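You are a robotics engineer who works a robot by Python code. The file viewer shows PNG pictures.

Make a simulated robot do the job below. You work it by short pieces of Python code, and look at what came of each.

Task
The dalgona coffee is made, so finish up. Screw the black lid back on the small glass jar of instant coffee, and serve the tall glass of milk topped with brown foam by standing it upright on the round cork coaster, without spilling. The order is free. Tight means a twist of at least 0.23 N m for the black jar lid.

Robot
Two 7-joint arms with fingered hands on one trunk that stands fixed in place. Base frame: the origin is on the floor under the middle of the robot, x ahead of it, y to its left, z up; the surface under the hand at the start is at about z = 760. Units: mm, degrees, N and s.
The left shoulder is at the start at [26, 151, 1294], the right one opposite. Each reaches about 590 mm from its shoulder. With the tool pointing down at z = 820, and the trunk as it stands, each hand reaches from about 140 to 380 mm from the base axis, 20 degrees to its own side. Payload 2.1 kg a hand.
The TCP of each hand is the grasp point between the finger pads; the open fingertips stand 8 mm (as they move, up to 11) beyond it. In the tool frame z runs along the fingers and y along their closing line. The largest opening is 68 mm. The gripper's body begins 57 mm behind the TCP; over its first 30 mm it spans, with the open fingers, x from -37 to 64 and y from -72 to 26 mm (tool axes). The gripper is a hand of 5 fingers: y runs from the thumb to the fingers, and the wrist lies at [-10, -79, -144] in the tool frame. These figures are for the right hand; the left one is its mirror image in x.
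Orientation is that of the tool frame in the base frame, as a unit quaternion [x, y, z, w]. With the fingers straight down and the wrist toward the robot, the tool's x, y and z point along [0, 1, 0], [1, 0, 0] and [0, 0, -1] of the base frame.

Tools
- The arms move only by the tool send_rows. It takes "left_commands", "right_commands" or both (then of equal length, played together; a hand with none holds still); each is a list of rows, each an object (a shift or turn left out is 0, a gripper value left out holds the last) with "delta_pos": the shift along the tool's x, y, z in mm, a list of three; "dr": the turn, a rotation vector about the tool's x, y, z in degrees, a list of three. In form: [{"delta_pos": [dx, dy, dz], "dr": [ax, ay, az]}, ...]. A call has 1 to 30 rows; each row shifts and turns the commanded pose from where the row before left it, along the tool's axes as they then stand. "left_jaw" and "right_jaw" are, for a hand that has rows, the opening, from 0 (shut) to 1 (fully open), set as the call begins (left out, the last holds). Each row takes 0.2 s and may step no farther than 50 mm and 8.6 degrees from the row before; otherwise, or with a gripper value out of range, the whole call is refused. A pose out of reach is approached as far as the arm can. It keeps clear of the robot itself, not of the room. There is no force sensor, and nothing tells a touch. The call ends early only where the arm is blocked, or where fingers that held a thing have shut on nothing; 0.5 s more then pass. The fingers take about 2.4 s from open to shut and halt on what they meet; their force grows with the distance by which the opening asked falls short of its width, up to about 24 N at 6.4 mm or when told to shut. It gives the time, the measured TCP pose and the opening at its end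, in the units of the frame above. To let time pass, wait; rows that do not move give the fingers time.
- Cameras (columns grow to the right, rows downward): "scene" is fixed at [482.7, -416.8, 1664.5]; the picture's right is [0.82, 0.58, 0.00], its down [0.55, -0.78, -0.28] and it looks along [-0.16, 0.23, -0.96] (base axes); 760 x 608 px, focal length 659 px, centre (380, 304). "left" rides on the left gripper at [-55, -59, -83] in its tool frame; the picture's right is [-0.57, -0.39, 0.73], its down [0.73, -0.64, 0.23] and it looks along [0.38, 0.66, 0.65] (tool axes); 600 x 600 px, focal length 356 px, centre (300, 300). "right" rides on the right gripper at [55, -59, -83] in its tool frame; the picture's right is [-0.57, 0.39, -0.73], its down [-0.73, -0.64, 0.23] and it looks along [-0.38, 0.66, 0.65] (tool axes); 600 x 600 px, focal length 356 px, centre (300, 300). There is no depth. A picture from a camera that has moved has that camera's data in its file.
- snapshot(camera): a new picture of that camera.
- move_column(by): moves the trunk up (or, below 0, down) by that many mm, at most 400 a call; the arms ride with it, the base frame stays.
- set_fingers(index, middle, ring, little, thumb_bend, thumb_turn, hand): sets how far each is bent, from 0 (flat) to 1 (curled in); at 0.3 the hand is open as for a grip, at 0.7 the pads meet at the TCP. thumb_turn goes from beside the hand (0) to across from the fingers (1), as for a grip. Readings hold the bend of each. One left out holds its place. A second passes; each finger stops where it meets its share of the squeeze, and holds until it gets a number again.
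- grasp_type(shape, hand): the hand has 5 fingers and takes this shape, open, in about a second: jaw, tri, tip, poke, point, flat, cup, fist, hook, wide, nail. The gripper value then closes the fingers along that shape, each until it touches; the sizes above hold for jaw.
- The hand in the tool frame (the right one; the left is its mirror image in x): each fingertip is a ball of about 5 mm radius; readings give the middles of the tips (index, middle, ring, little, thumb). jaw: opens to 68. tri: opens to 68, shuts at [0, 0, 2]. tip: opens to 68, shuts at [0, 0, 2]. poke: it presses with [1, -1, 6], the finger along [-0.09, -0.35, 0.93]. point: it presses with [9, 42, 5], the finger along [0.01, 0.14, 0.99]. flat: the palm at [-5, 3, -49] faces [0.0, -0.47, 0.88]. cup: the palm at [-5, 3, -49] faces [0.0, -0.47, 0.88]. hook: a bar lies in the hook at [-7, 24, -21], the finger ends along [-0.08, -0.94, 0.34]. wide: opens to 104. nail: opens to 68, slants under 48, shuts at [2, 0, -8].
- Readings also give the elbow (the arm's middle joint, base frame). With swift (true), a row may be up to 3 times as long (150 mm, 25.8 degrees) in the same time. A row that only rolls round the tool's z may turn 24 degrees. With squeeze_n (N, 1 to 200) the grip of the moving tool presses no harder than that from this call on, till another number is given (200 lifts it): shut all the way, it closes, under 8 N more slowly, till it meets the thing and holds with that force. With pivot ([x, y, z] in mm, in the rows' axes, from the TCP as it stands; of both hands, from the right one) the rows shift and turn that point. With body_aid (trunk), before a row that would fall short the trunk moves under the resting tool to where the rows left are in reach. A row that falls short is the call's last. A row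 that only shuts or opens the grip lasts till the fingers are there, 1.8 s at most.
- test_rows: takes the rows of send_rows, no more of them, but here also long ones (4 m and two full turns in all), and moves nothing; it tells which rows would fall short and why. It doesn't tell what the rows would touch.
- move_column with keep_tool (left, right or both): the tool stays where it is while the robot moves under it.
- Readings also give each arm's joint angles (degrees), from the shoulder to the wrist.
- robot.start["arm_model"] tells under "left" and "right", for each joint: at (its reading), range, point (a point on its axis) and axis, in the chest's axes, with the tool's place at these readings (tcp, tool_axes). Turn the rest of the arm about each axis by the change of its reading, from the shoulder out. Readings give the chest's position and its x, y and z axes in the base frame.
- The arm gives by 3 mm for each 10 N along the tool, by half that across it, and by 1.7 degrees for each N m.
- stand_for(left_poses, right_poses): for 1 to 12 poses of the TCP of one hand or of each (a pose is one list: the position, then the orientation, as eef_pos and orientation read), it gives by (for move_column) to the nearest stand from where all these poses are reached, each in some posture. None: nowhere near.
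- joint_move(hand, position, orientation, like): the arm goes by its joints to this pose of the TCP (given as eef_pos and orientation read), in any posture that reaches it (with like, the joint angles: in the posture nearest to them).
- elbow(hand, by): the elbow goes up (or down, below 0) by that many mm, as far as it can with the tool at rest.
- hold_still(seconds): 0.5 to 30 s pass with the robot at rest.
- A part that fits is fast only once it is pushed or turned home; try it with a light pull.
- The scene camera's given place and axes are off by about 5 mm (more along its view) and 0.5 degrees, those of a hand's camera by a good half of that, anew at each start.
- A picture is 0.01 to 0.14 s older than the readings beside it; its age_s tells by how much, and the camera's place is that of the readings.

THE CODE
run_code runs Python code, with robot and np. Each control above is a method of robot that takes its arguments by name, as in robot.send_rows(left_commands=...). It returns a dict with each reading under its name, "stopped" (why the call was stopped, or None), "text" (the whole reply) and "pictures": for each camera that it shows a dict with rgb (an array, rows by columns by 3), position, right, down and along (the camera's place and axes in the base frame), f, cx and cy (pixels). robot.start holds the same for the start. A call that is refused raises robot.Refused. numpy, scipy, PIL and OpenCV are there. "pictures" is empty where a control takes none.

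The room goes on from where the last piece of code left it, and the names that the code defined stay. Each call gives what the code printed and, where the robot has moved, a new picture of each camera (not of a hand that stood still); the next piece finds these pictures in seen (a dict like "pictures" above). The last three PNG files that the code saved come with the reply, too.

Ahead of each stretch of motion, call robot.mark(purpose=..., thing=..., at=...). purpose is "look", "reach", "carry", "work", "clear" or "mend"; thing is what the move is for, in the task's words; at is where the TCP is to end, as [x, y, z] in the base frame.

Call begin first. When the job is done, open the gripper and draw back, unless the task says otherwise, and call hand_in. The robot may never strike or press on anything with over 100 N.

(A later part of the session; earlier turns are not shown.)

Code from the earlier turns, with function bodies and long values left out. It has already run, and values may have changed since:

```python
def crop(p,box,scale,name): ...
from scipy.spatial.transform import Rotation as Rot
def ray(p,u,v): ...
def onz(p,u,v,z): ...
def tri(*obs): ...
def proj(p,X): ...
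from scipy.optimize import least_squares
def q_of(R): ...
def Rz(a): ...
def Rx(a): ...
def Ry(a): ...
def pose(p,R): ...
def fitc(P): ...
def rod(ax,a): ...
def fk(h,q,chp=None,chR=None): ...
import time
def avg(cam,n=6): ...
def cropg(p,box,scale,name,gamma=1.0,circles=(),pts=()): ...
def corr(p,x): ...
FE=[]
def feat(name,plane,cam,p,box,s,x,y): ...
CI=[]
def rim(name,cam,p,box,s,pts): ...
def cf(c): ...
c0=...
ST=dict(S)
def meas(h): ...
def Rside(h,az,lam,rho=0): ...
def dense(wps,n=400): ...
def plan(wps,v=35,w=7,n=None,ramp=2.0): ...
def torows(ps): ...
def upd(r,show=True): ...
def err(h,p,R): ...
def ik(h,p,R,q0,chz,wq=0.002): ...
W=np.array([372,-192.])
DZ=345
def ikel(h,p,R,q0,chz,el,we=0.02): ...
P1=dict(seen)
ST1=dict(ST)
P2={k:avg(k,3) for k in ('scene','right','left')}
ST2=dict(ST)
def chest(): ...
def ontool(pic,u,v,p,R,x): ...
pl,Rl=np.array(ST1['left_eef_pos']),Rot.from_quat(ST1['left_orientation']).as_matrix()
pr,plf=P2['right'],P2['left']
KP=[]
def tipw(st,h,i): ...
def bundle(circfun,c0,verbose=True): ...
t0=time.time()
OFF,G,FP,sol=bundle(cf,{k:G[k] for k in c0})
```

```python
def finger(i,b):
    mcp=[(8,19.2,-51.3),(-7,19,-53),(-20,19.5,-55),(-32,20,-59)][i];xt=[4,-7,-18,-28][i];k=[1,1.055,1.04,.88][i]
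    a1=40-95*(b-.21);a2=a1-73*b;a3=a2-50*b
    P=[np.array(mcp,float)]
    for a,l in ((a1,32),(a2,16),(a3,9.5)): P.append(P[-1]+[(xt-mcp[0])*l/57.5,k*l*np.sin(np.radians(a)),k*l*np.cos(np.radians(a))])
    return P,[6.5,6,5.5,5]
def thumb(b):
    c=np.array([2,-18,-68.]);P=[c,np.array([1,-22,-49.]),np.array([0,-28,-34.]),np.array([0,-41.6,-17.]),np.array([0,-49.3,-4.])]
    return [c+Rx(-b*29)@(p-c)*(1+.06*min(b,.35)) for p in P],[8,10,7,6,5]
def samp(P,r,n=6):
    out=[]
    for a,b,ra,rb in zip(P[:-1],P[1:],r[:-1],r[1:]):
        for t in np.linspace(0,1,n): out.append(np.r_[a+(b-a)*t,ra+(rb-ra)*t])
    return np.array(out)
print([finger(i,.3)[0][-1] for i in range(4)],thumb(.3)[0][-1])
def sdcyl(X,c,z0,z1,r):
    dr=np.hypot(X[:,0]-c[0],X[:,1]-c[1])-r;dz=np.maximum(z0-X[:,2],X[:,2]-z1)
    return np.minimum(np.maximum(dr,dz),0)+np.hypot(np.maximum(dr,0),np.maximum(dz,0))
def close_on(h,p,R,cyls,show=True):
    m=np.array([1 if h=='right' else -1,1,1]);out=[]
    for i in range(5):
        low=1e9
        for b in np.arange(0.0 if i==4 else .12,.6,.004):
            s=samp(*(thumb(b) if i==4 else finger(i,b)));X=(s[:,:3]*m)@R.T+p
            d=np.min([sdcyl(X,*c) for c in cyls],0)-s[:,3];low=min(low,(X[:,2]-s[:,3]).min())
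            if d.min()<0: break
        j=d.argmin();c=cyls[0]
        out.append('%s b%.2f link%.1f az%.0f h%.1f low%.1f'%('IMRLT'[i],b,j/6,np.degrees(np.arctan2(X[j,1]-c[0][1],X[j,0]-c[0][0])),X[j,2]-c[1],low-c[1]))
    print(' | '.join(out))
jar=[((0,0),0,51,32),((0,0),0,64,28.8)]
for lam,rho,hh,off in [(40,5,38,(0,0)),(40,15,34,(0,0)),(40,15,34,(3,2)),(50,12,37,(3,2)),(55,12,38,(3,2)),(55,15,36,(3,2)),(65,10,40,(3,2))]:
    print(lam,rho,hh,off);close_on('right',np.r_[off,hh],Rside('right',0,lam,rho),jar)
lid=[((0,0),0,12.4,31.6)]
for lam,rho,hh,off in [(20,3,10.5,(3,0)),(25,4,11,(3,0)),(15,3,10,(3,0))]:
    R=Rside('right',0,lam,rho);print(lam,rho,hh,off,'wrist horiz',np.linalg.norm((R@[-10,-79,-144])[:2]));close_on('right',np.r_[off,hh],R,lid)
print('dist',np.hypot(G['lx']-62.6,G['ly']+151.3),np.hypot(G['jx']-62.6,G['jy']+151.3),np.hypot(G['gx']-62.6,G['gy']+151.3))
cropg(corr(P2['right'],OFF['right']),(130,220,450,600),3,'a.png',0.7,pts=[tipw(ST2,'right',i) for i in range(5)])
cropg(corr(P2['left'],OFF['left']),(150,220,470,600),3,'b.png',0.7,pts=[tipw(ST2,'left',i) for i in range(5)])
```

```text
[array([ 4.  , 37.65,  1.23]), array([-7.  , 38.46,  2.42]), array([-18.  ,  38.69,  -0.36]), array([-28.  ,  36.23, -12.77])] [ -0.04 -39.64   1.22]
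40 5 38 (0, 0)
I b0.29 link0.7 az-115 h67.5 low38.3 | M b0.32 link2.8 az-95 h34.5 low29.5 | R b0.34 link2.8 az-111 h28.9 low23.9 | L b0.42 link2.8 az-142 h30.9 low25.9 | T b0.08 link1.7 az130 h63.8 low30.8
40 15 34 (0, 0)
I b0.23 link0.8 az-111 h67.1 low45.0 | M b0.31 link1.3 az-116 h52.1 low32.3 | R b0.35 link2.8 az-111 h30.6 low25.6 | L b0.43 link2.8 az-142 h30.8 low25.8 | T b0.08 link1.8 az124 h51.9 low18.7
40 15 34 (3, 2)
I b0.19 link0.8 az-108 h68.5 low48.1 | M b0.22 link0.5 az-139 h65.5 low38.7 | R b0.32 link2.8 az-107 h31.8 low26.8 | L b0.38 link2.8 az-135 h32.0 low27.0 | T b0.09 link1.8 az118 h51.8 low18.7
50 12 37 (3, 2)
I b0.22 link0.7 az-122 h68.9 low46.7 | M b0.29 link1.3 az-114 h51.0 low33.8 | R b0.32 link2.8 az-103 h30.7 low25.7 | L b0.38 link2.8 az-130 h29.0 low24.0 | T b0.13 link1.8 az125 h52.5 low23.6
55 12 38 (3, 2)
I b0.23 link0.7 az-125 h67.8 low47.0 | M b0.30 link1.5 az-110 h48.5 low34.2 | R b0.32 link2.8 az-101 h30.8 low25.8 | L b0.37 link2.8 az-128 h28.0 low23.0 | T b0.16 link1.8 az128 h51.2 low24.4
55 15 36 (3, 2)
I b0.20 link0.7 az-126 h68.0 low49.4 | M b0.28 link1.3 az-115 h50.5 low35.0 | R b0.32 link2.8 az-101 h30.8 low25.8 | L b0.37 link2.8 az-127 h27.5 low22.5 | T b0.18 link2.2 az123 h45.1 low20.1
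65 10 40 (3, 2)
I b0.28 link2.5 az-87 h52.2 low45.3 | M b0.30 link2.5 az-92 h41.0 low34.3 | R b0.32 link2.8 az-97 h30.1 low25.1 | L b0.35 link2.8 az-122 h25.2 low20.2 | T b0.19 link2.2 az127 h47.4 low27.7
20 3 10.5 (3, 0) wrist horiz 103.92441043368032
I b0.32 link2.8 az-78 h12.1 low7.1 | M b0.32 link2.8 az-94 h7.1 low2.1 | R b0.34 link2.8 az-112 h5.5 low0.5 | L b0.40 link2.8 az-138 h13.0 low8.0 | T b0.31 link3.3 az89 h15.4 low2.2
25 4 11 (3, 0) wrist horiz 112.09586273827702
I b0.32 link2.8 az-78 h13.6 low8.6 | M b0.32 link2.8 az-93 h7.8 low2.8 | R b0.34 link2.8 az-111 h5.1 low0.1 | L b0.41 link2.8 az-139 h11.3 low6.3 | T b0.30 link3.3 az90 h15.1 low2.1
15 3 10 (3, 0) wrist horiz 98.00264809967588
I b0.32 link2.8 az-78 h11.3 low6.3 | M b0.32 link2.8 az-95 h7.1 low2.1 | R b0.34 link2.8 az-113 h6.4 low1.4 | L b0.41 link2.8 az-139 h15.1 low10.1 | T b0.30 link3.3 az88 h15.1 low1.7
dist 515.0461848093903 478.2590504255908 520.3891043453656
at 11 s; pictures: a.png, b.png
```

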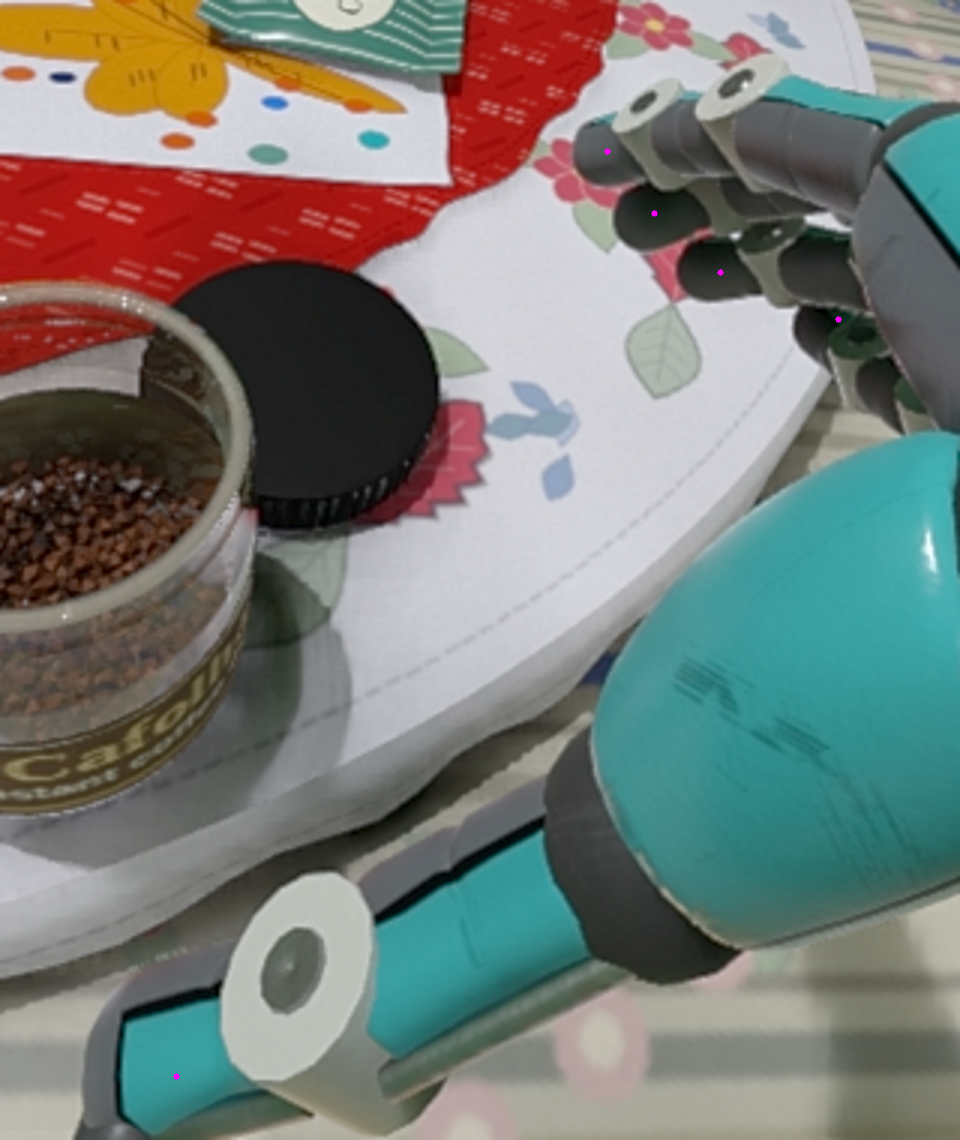

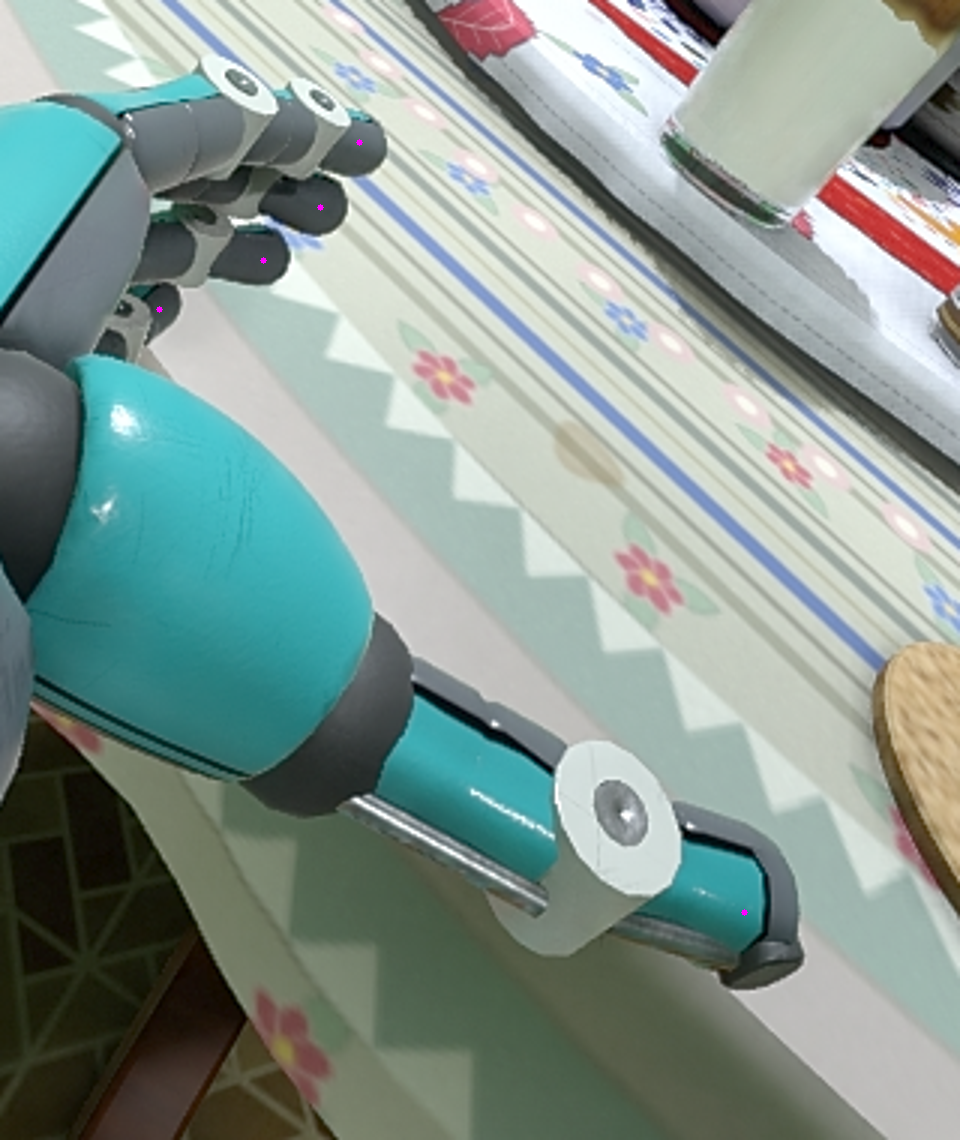

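```python
jar=[((0,0),0,50,32),((0,0),0,64,28.8)]
for lam,rho,hh,off in [(15,3,60,(4,0)),(15,6,57,(4,0)),(15,10,55,(4,0)),(10,6,57,(5,0)),(10,6,57,(5,3)),(10,0,48,(5,0))]:
    print(lam,rho,hh,off);close_on('right',np.r_[off,hh],Rside('right',0,lam,rho),jar)
J=np.array([G['jx'],G['jy']]);L=np.array([G['lx'],G['ly']]);ZS=G['susan'];ZT=G['table']
def azfor(xy,lam,rho):
    w=Rside('right',0,lam,rho)@[-10,-79,-144]
    return np.degrees(np.arctan2(xy[1]+151.3,xy[0]-62.6)-np.arctan2(-w[1],-w[0]))
print(azfor(J,12,5),azfor(L,20,3))
for az in (10,20,30):
    RJ=Rside('right',az,12,5);gJ=np.r_[J,ZS]+Rz(az)@[4.5,0,58]
    print(az,np.linalg.norm(gJ+RJ@[-10,-79,-144]-[62.6,-151.3,947]))
    a=plan([meas('right'),(gJ+[-5,0,28],RJ),(gJ,RJ)],v=20,w=6)
    print(robot.test_rows(right_commands=torows(a))['text'])
```

```text
15 3 60 (4, 0)
I b0.34 link2.8 az-75 h60.6 low55.6 | M b0.34 link2.8 az-93 h56.6 low51.6 | R b0.36 link2.8 az-113 h56.0 low51.0 | L b0.43 link2.8 az-141 h65.2 low60.1 | T b0.37 link3.2 az87 h67.4 low51.0
15 6 57 (4, 0)
I b0.34 link2.8 az-75 h59.3 low54.3 | M b0.34 link2.8 az-93 h55.3 low50.3 | R b0.36 link2.8 az-113 h54.6 low49.6 | L b0.43 link2.8 az-141 h63.3 low58.3 | T b0.32 link2.8 az89 h65.8 low46.5
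15 10 55 (4, 0)
I b0.34 link2.5 az-77 h63.4 low54.7 | M b0.34 link2.8 az-93 h55.6 low50.6 | R b0.36 link2.8 az-113 h54.7 low49.7 | L b0.42 link2.8 az-141 h62.8 low57.8 | T b0.28 link2.7 az91 h65.7 low42.2
10 6 57 (5, 0)
I b0.34 link2.8 az-74 h58.8 low53.8 | M b0.34 link2.8 az-92 h55.8 low50.8 | R b0.36 link2.8 az-112 h56.1 low51.1 | L b0.42 link2.8 az-138 h65.9 low60.9 | T b0.33 link2.8 az85 h66.0 low46.3
10 6 57 (5, 3)
I b0.32 link2.5 az-75 h63.5 low54.7 | M b0.32 link2.8 az-92 h56.7 low51.7 | R b0.34 link2.8 az-112 h56.8 low51.8 | L b0.39 link2.8 az-138 h66.2 low61.2 | T b0.43 link2.8 az85 h65.5 low45.7
10 0 48 (5, 0)
I b0.32 link2.8 az-75 h47.0 low42.0 | M b0.31 link2.8 az-92 h44.0 low39.0 | R b0.33 link2.8 az-110 h44.4 low39.4 | L b0.41 link2.8 az-136 h54.5 low49.4 | T b0.18 link2.7 az87 h65.9 low43.7
32.380266764754346 15.40152516489488
10 393.1882980657706
every row is in reach
right fingertips at the last pose, as now bent (base frame): [[475.0, -465.0, 856.0], [465.0, -468.0, 853.0], [454.0, -469.0, 853.0], [441.0, -468.0, 864.0], [454.0, -370.0, 847.0]]
20 386.1282905484815
every row is in reach
right fingertips at the last pose, as now bent (base frame): [[482.0, -461.0, 856.0], [473.0, -466.0, 852.0], [462.0, -470.0, 853.0], [449.0, -470.0, 864.0], [446.0, -372.0, 847.0]]
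30 382.5303433936081
every row is in reach
right fingertips at the last pose, as now bent (base frame): [[490.0, -456.0, 856.0], [481.0, -463.0, 853.0], [471.0, -468.0, 853.0], [458.0, -471.0, 864.0], [438.0, -374.0, 847.0]]
at 11 s; pictures: scene
```

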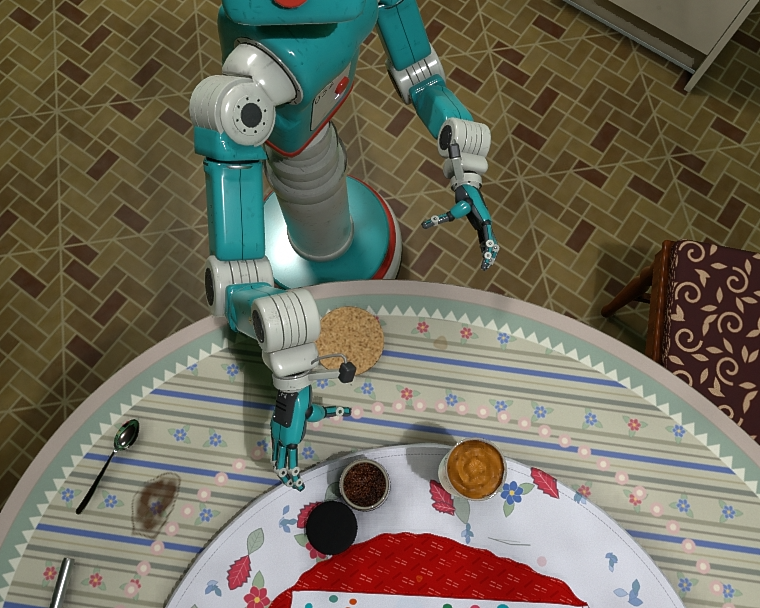

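```python
def go(R=None,Lw=None,v=30,w=7,n=None,ramp=2.0,test=True,**kw):
    ps={}
    for h,wp in (('right',R),('left',Lw)):
        if wp is not None: ps[h]=[meas(h)]+list(wp)
    N=n or max(len(plan(p,v,w,None,ramp))-1 for p in ps.values())
    cmd={h+'_commands':torows(plan(p,v,w,N,ramp)) for h,p in ps.items()}
    if test:
        t=robot.test_rows(**cmd)['text']
        if 'every row is in reach' not in t or test=='only': print(N,'rows:',t);return None
    r=upd(robot.send_rows(**cmd,**kw))
    for h,p in ps.items(): err(h,*p[-1])
    return r
def view(cam,pic=None): return corr(pic or robot.snapshot(camera=cam)['pictures'][cam],OFF[cam])
def tips(h): return [tipw(ST,h,i) for i in range(5)]
azJ=28;RJ=Rside('right',azJ,12,4);gJ=np.r_[J,ZS]+Rz(azJ)@[5,0,59]
robot.mark(purpose='reach',thing='small glass jar of instant coffee',at=gJ.tolist())
go(R=[(gJ+[-6,0,28],RJ),(gJ,RJ)],v=20,w=7,right_jaw=0.78)
print(np.array(tips('right')))
cropg(view('scene'),(270,380,470,570),5,'a.png',0.8,circles=[cf(G)['jartop']],pts=tips('right'))
cropg(view('right'),(50,200,450,600),2.5,'b.png',0.7,circles=[cf(G)['jartop'],cf(G)['lidtop']],pts=tips('right'))
```

```text
clock 13.4 stopped None chest [45.4, -2.5, 950.0]
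  left [371.1, -94.9, 821.8] w 88.6 q [24.9, 4.8, -30.8, 111.5, 41.5, -37.7, 63.8] elbow [135.3, 155.0, 742.5]
  right [465.2, -417.3, 846.8] w 80.1 q [70.3, 42.9, -8.6, 63.6, 12.1, -86.6, 45.0] elbow [212.2, -296.9, 887.9]
 err right [ 1.65 -0.97 -0.46] [-0.24  0.14  0.1 ]
[[ 489.65 -455.45  852.97]
 [ 479.67 -460.52  849.29]
 [ 471.   -466.65  850.46]
 [ 458.08 -470.28  861.24]
 [ 442.88 -376.79  845.79]]
at 13 s; pictures: scene, right, a.png, b.png
```

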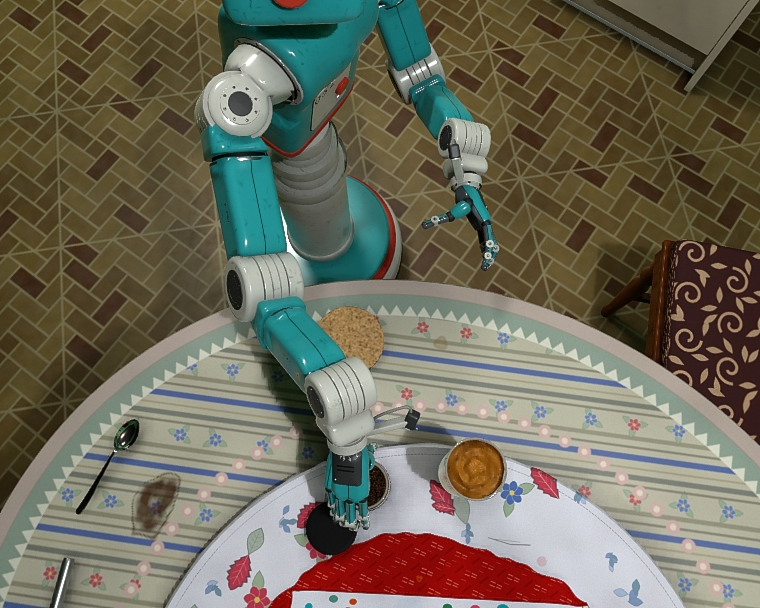

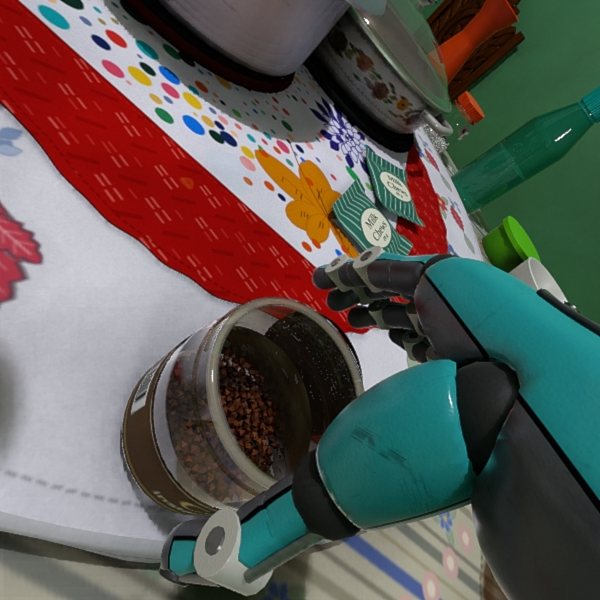

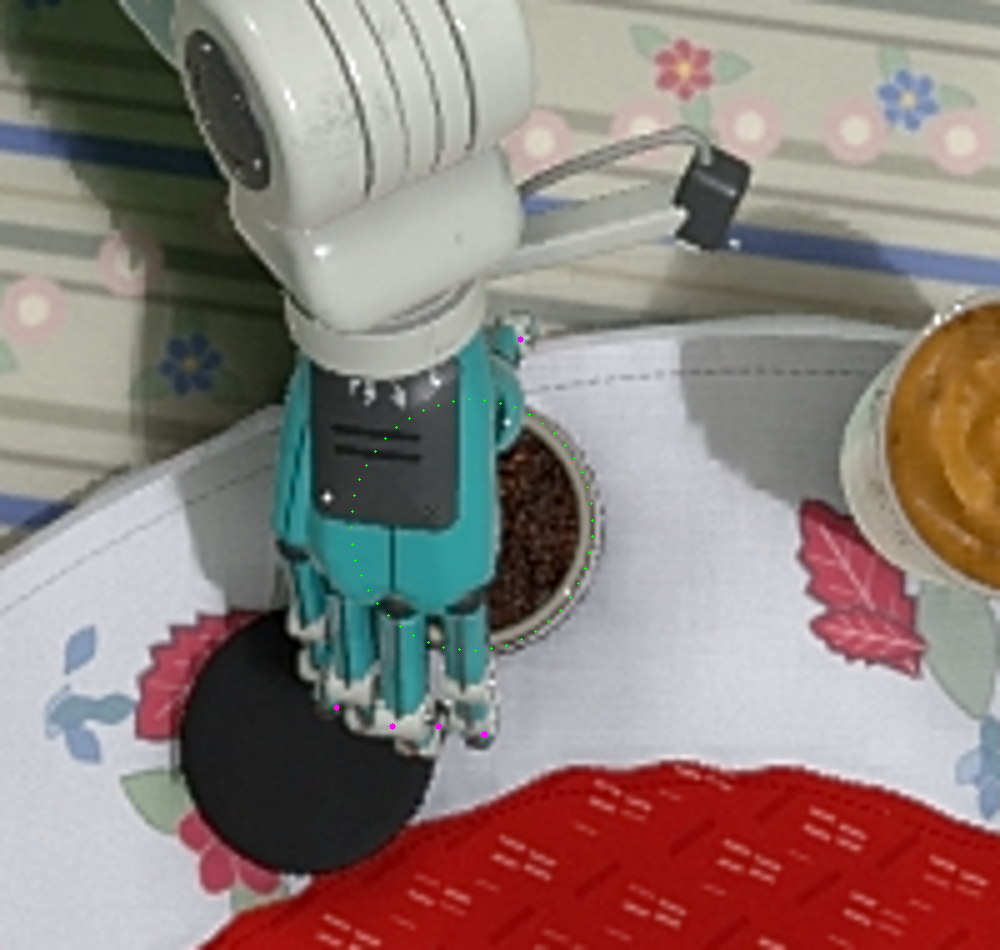

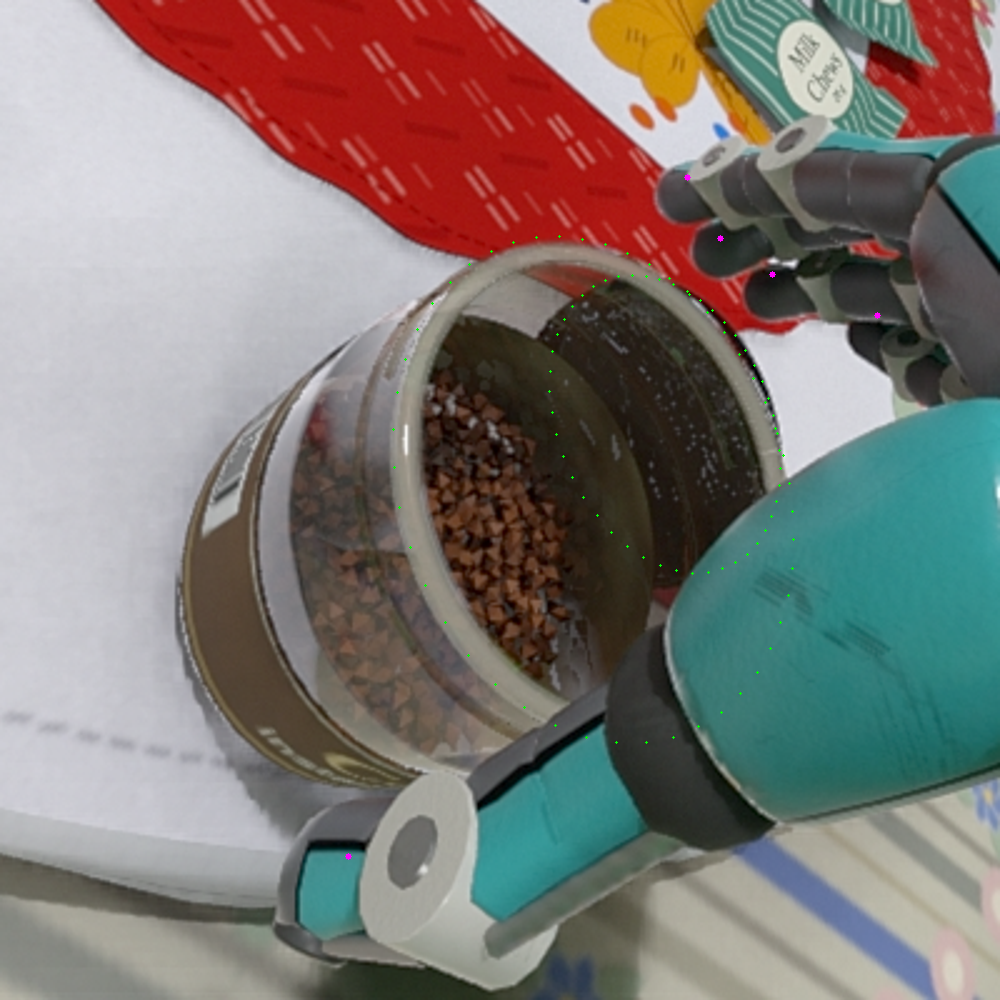

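```python
Z=dict(delta_pos=[0,0,0],dr=[0,0,0])
r=upd(robot.send_rows(right_commands=[Z],right_jaw=0.35,squeeze_n=14))
print(ST['right_bend'],ST['right_fingertips'])
cropg(view('scene'),(270,380,470,570),5,'a.png',0.8,circles=[cf(G)['jartop']],pts=tips('right'))
cropg(view('right'),(50,200,450,600),2.5,'b.png',0.7,circles=[cf(G)['jartop'],cf(G)['jarbot']],pts=tips('right'))
cropg(view('left'),(430,220,600,390),6,'c.png',0.8,circles=[cf(G)['jartop'],cf(G)['jarbot']],pts=tips('right'))
```

```text
clock 15.0 stopped None chest [45.4, -2.4, 950.0]
  left [373.0, -94.9, 820.1] w 88.6 q [24.9, 4.8, -30.9, 111.5, 41.5, -37.7, 63.8] elbow [135.3, 155.0, 742.5]
  right [465.1, -417.4, 847.2] w 50.9 q [70.4, 42.9, -8.6, 63.4, 12.1, -86.6, 44.9] elbow [212.2, -296.9, 887.9]
[0.44, 0.42, 0.44, 0.5, 0.38, 0.98] [[3.7, 26.6, 2.7], [-7.5, 28.7, 2.3], [-19.1, 27.5, 0.5], [-28.4, 24.3, -7.7], [1.1, -32.3, 1.4]]
at 15 s; pictures: scene, right, a.png, b.png, c.png
```

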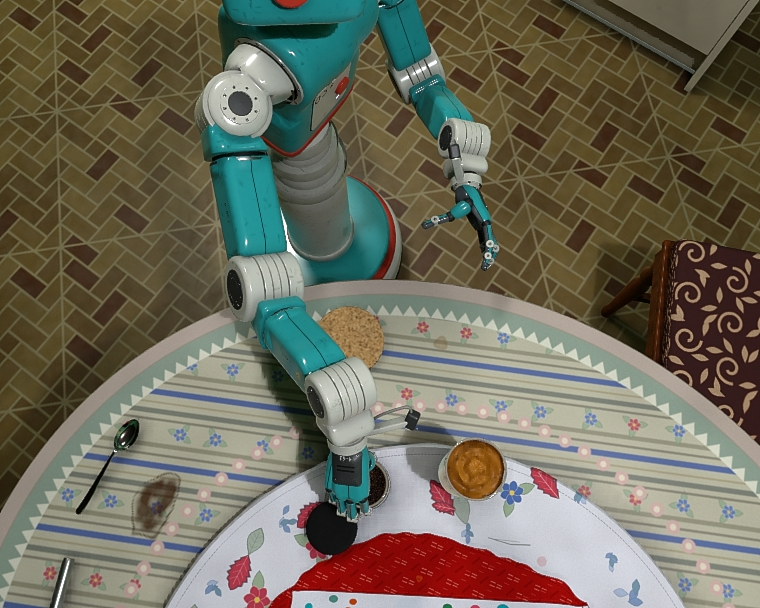

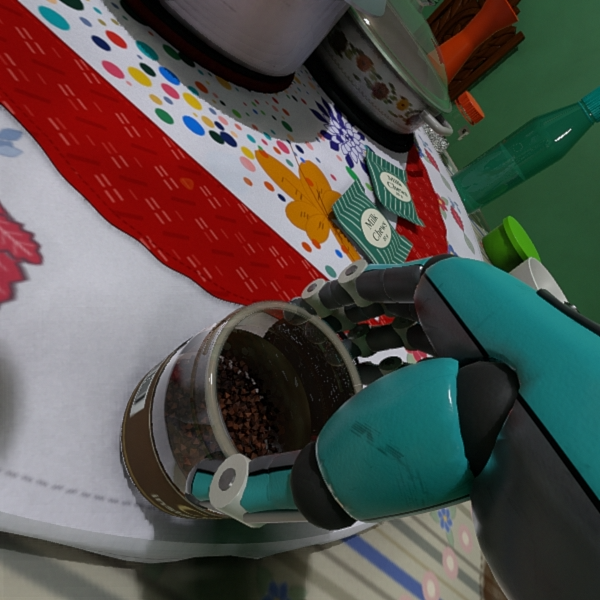

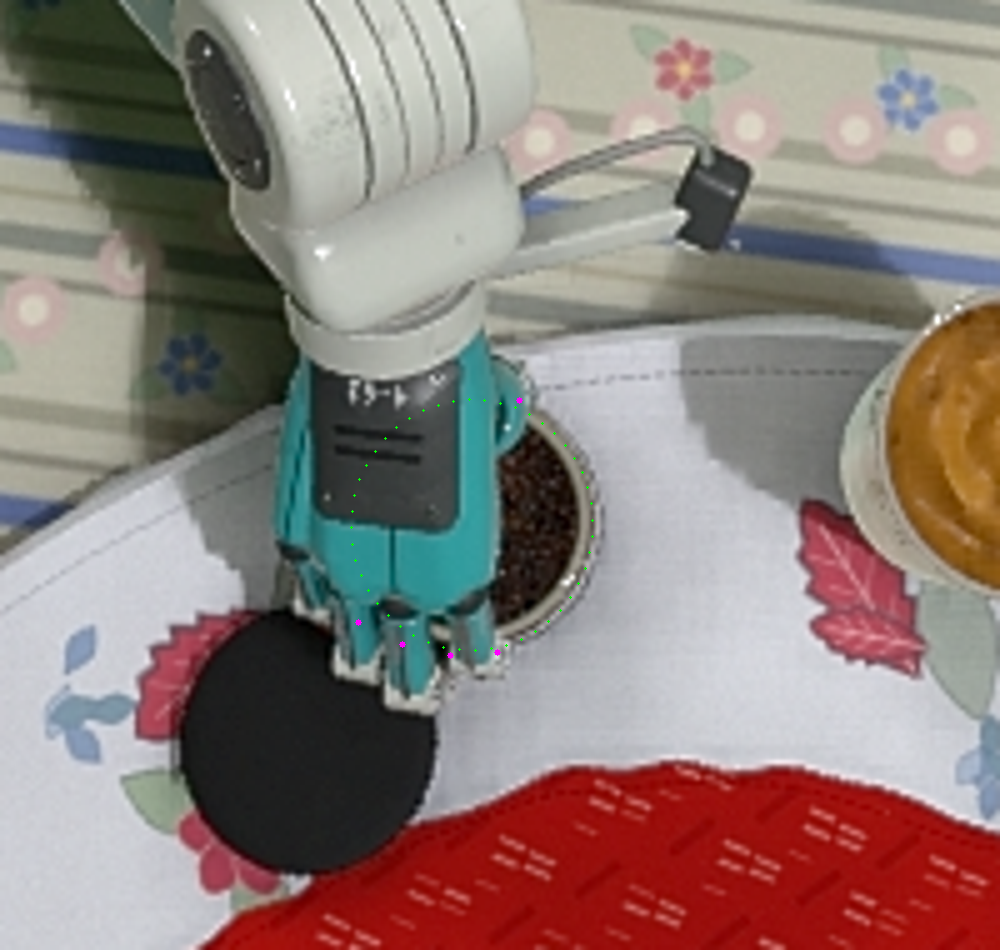

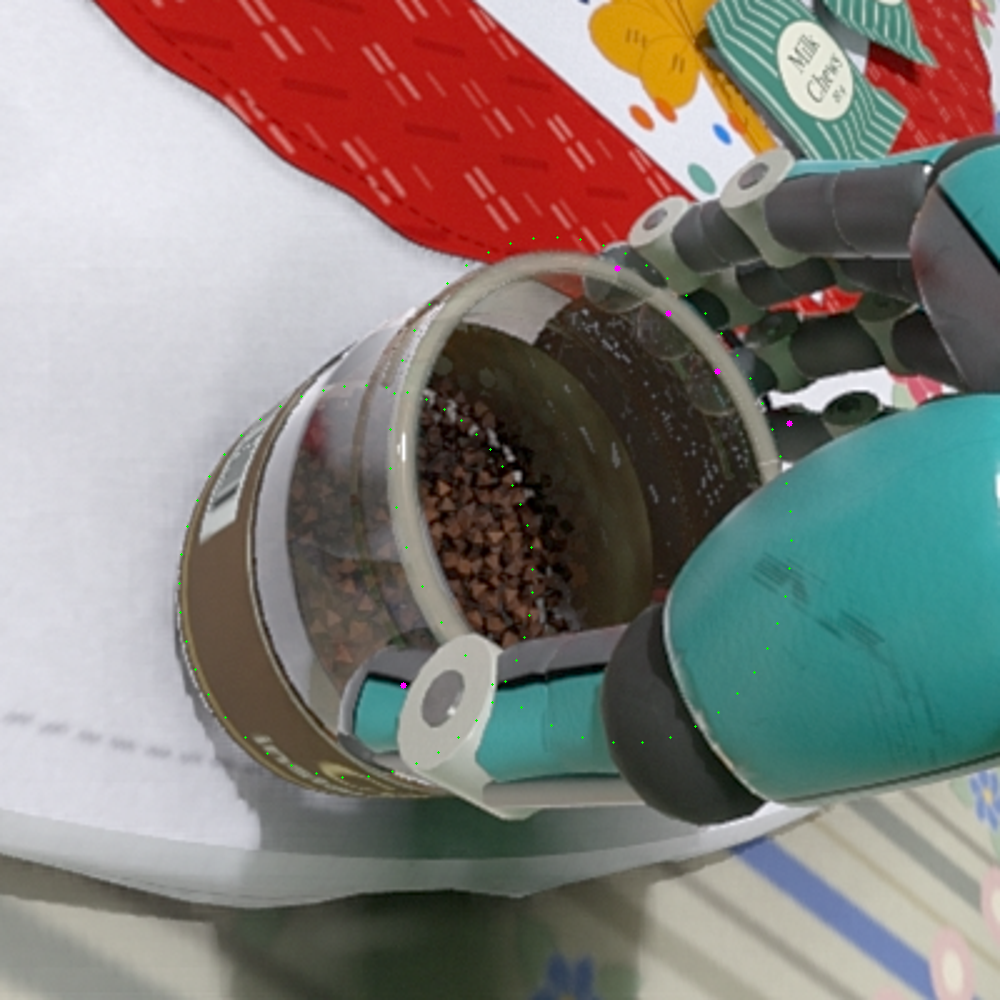

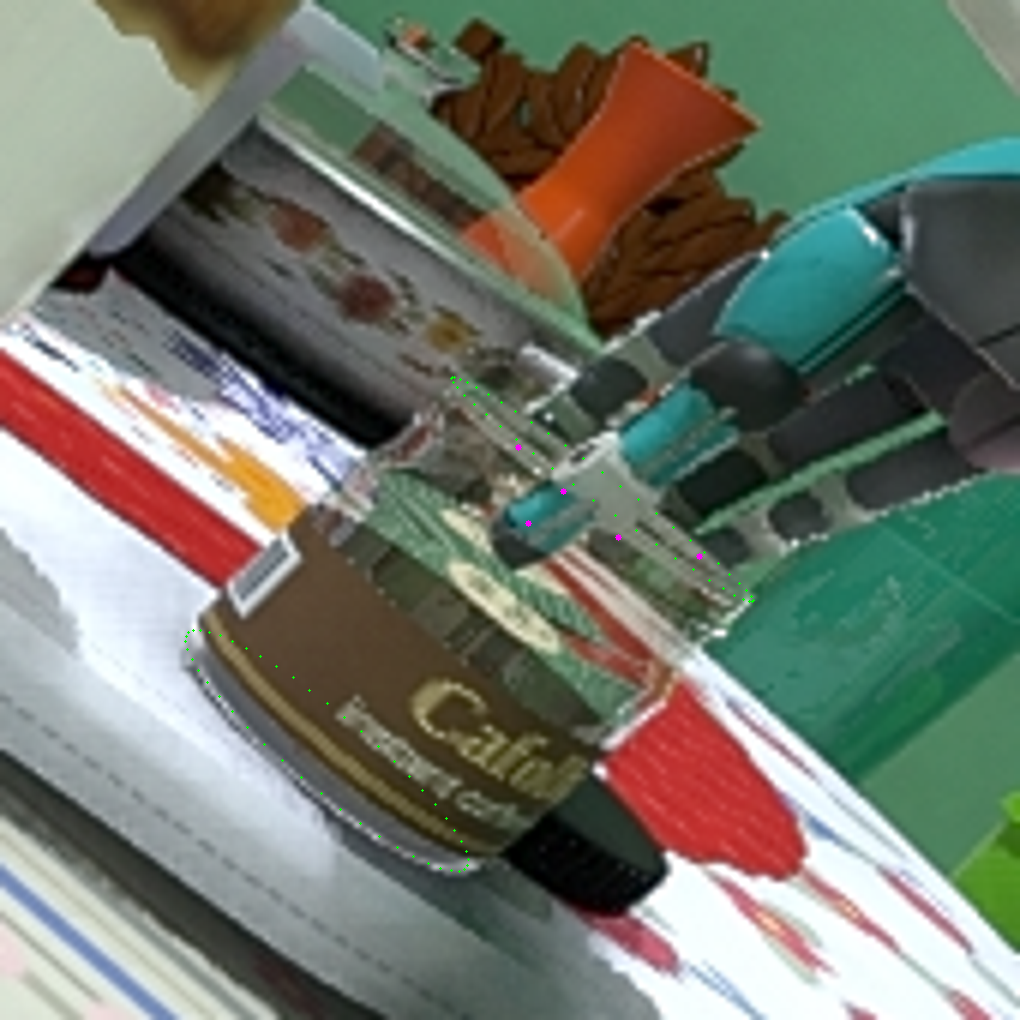

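```python
EST={'right':(np.array([464.8,-417.1,847.1]),RJ.copy()),'left':(np.array([371.6,-94.8,821.5]),meas('left')[1])}
def blend(h,p,R,g=0.35):
    a,B=meas(h);d=Rot.from_matrix(B@R.T).as_rotvec()
    if np.linalg.norm(a-p)>5 or np.degrees(np.linalg.norm(d))>2.5: g=1;print('  (estimate reset)',h)
    EST[h]=(np.array(p)+g*(a-p),Rot.from_rotvec(g*d).as_matrix()@R)
def go(R=None,Lw=None,v=30,w=7,n=None,ramp=2.0,test=True,g=0.35,**kw):
    ps={}
    for h,wp in (('right',R),('left',Lw)):
        if wp is not None: ps[h]=[EST[h]]+list(wp)
    N=n or max(len(plan(p,v,w,None,ramp))-1 for p in ps.values())
    cmd={h+'_commands':torows(plan(p,v,w,N,ramp)) for h,p in ps.items()}
    if test:
        t=robot.test_rows(**cmd)['text']
        if 'every row is in reach' not in t or test=='only': print(N,'rows:',t);return None
    r=upd(robot.send_rows(**cmd,**kw))
    for h,p in ps.items(): err(h,*p[-1]);blend(h,*p[-1],g=g)
    return r
gJ=EST['right'][0].copy();Jheld=J+[-0.3,1.3]
dlt=57;RW=Rz(dlt)@RJ
gW=np.r_[W,ZT]+Rz(dlt)@(gJ-np.r_[Jheld,ZS]);print(gW)
pj=seen['right']
robot.mark(purpose='carry',thing='small glass jar of instant coffee',at=gW.tolist())
go(R=[(gJ+[-1,3,16],RJ),(gJ+[-22,45,28],Rz(10)@RJ),(np.r_[gW[:2]+[10,-28],gJ[2]+8],Rz(50)@RJ),(gW+[0,0,8],RW)],v=26,w=6,ramp=3)
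cs=[(W[0],W[1],ZT+8,G['jr']),(W[0],W[1],ZT+8+G['jh'],G['jrn'])]
cropg(view('right'),(50,200,450,600),2.5,'b.png',0.7,circles=cs)
cropg(view('left'),(250,220,550,520),3.3,'c.png',0.8,circles=cs)
```

```text
[ 375.01 -186.85  818.3 ]
clock 18.9 stopped None chest [45.0, -2.2, 950.1]
  left [371.5, -94.2, 822.8] w 88.6 q [24.8, 4.8, -30.9, 111.6, 41.5, -37.7, 63.8] elbow [135.3, 155.0, 742.5]
  right [375.2, -186.9, 826.2] w 49.6 q [41.0, 50.5, -10.3, 128.0, 50.5, -93.9, 46.0] elbow [153.3, -315.7, 836.2]
 err right [ 0.19 -0.05 -0.1 ] [-0.35  0.24 -0.22]
at 19 s; pictures: scene, right, b.png, c.png
```

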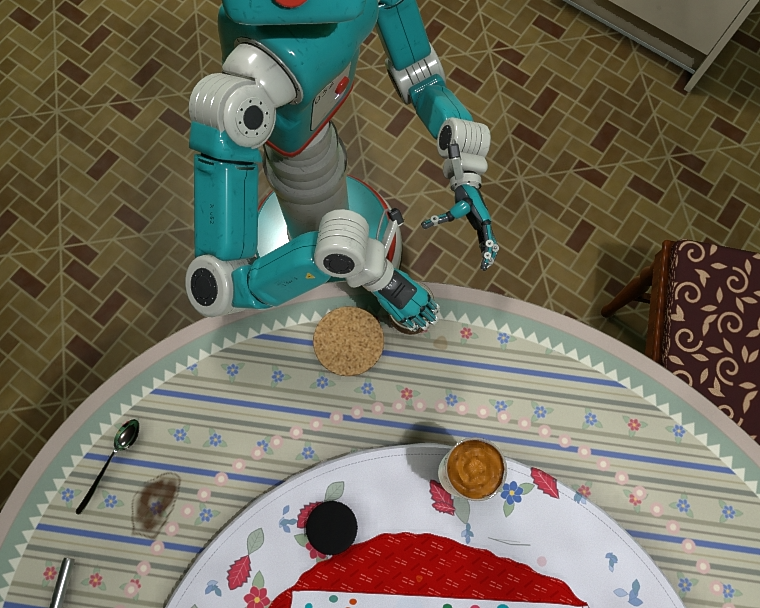

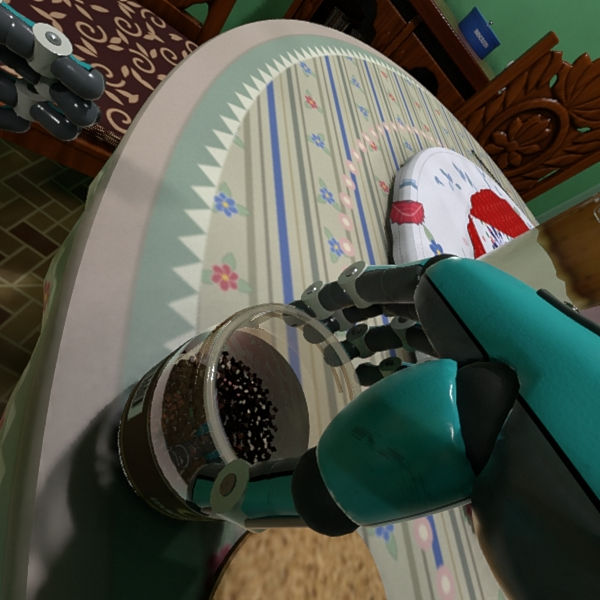

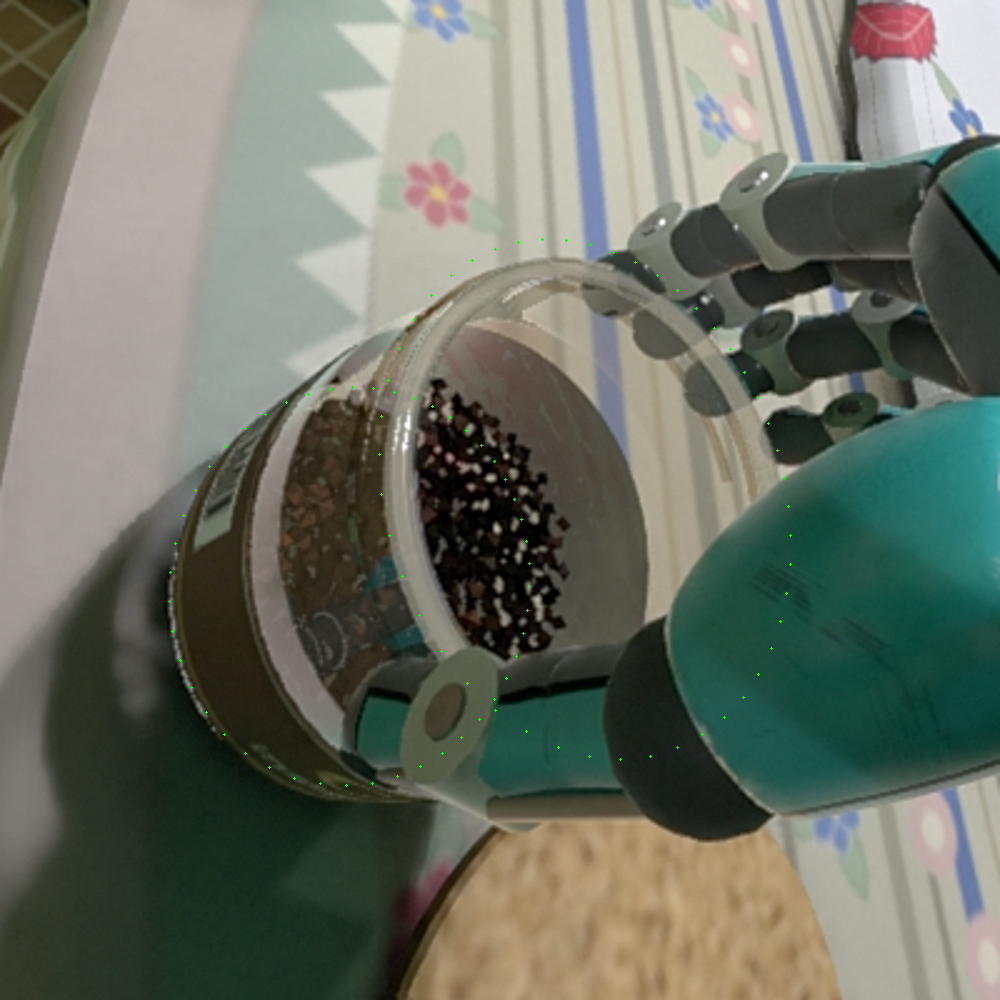

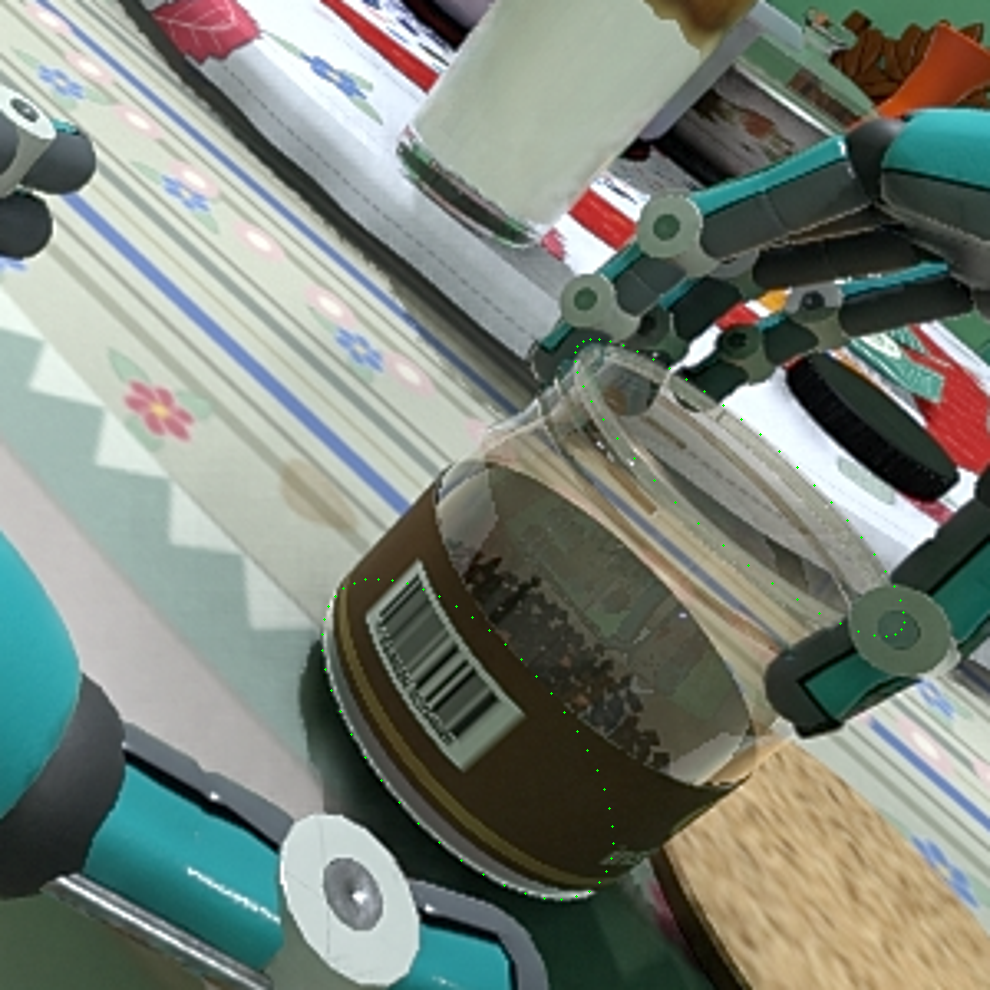

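```python
go(R=[(gW+[0,0,-0.3],RW)],n=3,ramp=1.5)
robot.mark(purpose='clear',thing='small glass jar of instant coffee',at=gW.tolist())
r=upd(robot.send_rows(right_commands=[Z],right_jaw=0.76))
pl3=avg('left',2);pr3=avg('right',2)
cs=[(W[0],W[1],ZT,G['jr']),(W[0],W[1],ZT+G['jh'],G['jrn'])]
cropg(view('right',pr3),(100,260,400,560),3.3,'b.png',0.7,circles=cs)
cropg(view('left',pl3),(330,300,550,520),4.5,'c.png',0.8,circles=cs+[(W[0],W[1],ZT+45,32)])
```

```text
clock 19.7 stopped None chest [43.7, -1.4, 949.4]
  left [371.3, -94.0, 823.0] w 88.6 q [24.8, 4.8, -30.9, 111.5, 41.5, -37.7, 63.8] elbow [135.3, 155.0, 742.5]
  right [373.8, -186.7, 819.1] w 50.0 q [38.8, 50.6, -10.0, 128.3, 49.5, -92.4, 45.9] elbow [146.4, -316.7, 832.0]
 err right [-1.21  0.15  1.1 ] [-0.2   0.06 -0.07]
clock 21.3 stopped None chest [43.7, -1.6, 949.3]
  left [371.4, -94.2, 822.8] w 88.6 q [24.8, 4.7, -30.9, 111.5, 41.5, -37.7, 63.8] elbow [135.3, 155.0, 742.5]
  right [373.8, -186.2, 817.0] w 77.8 q [38.6, 50.6, -10.1, 128.4, 49.3, -92.3, 46.0] elbow [148.5, -318.2, 834.6]
at 21 s; pictures: scene, right, b.png, c.png
```

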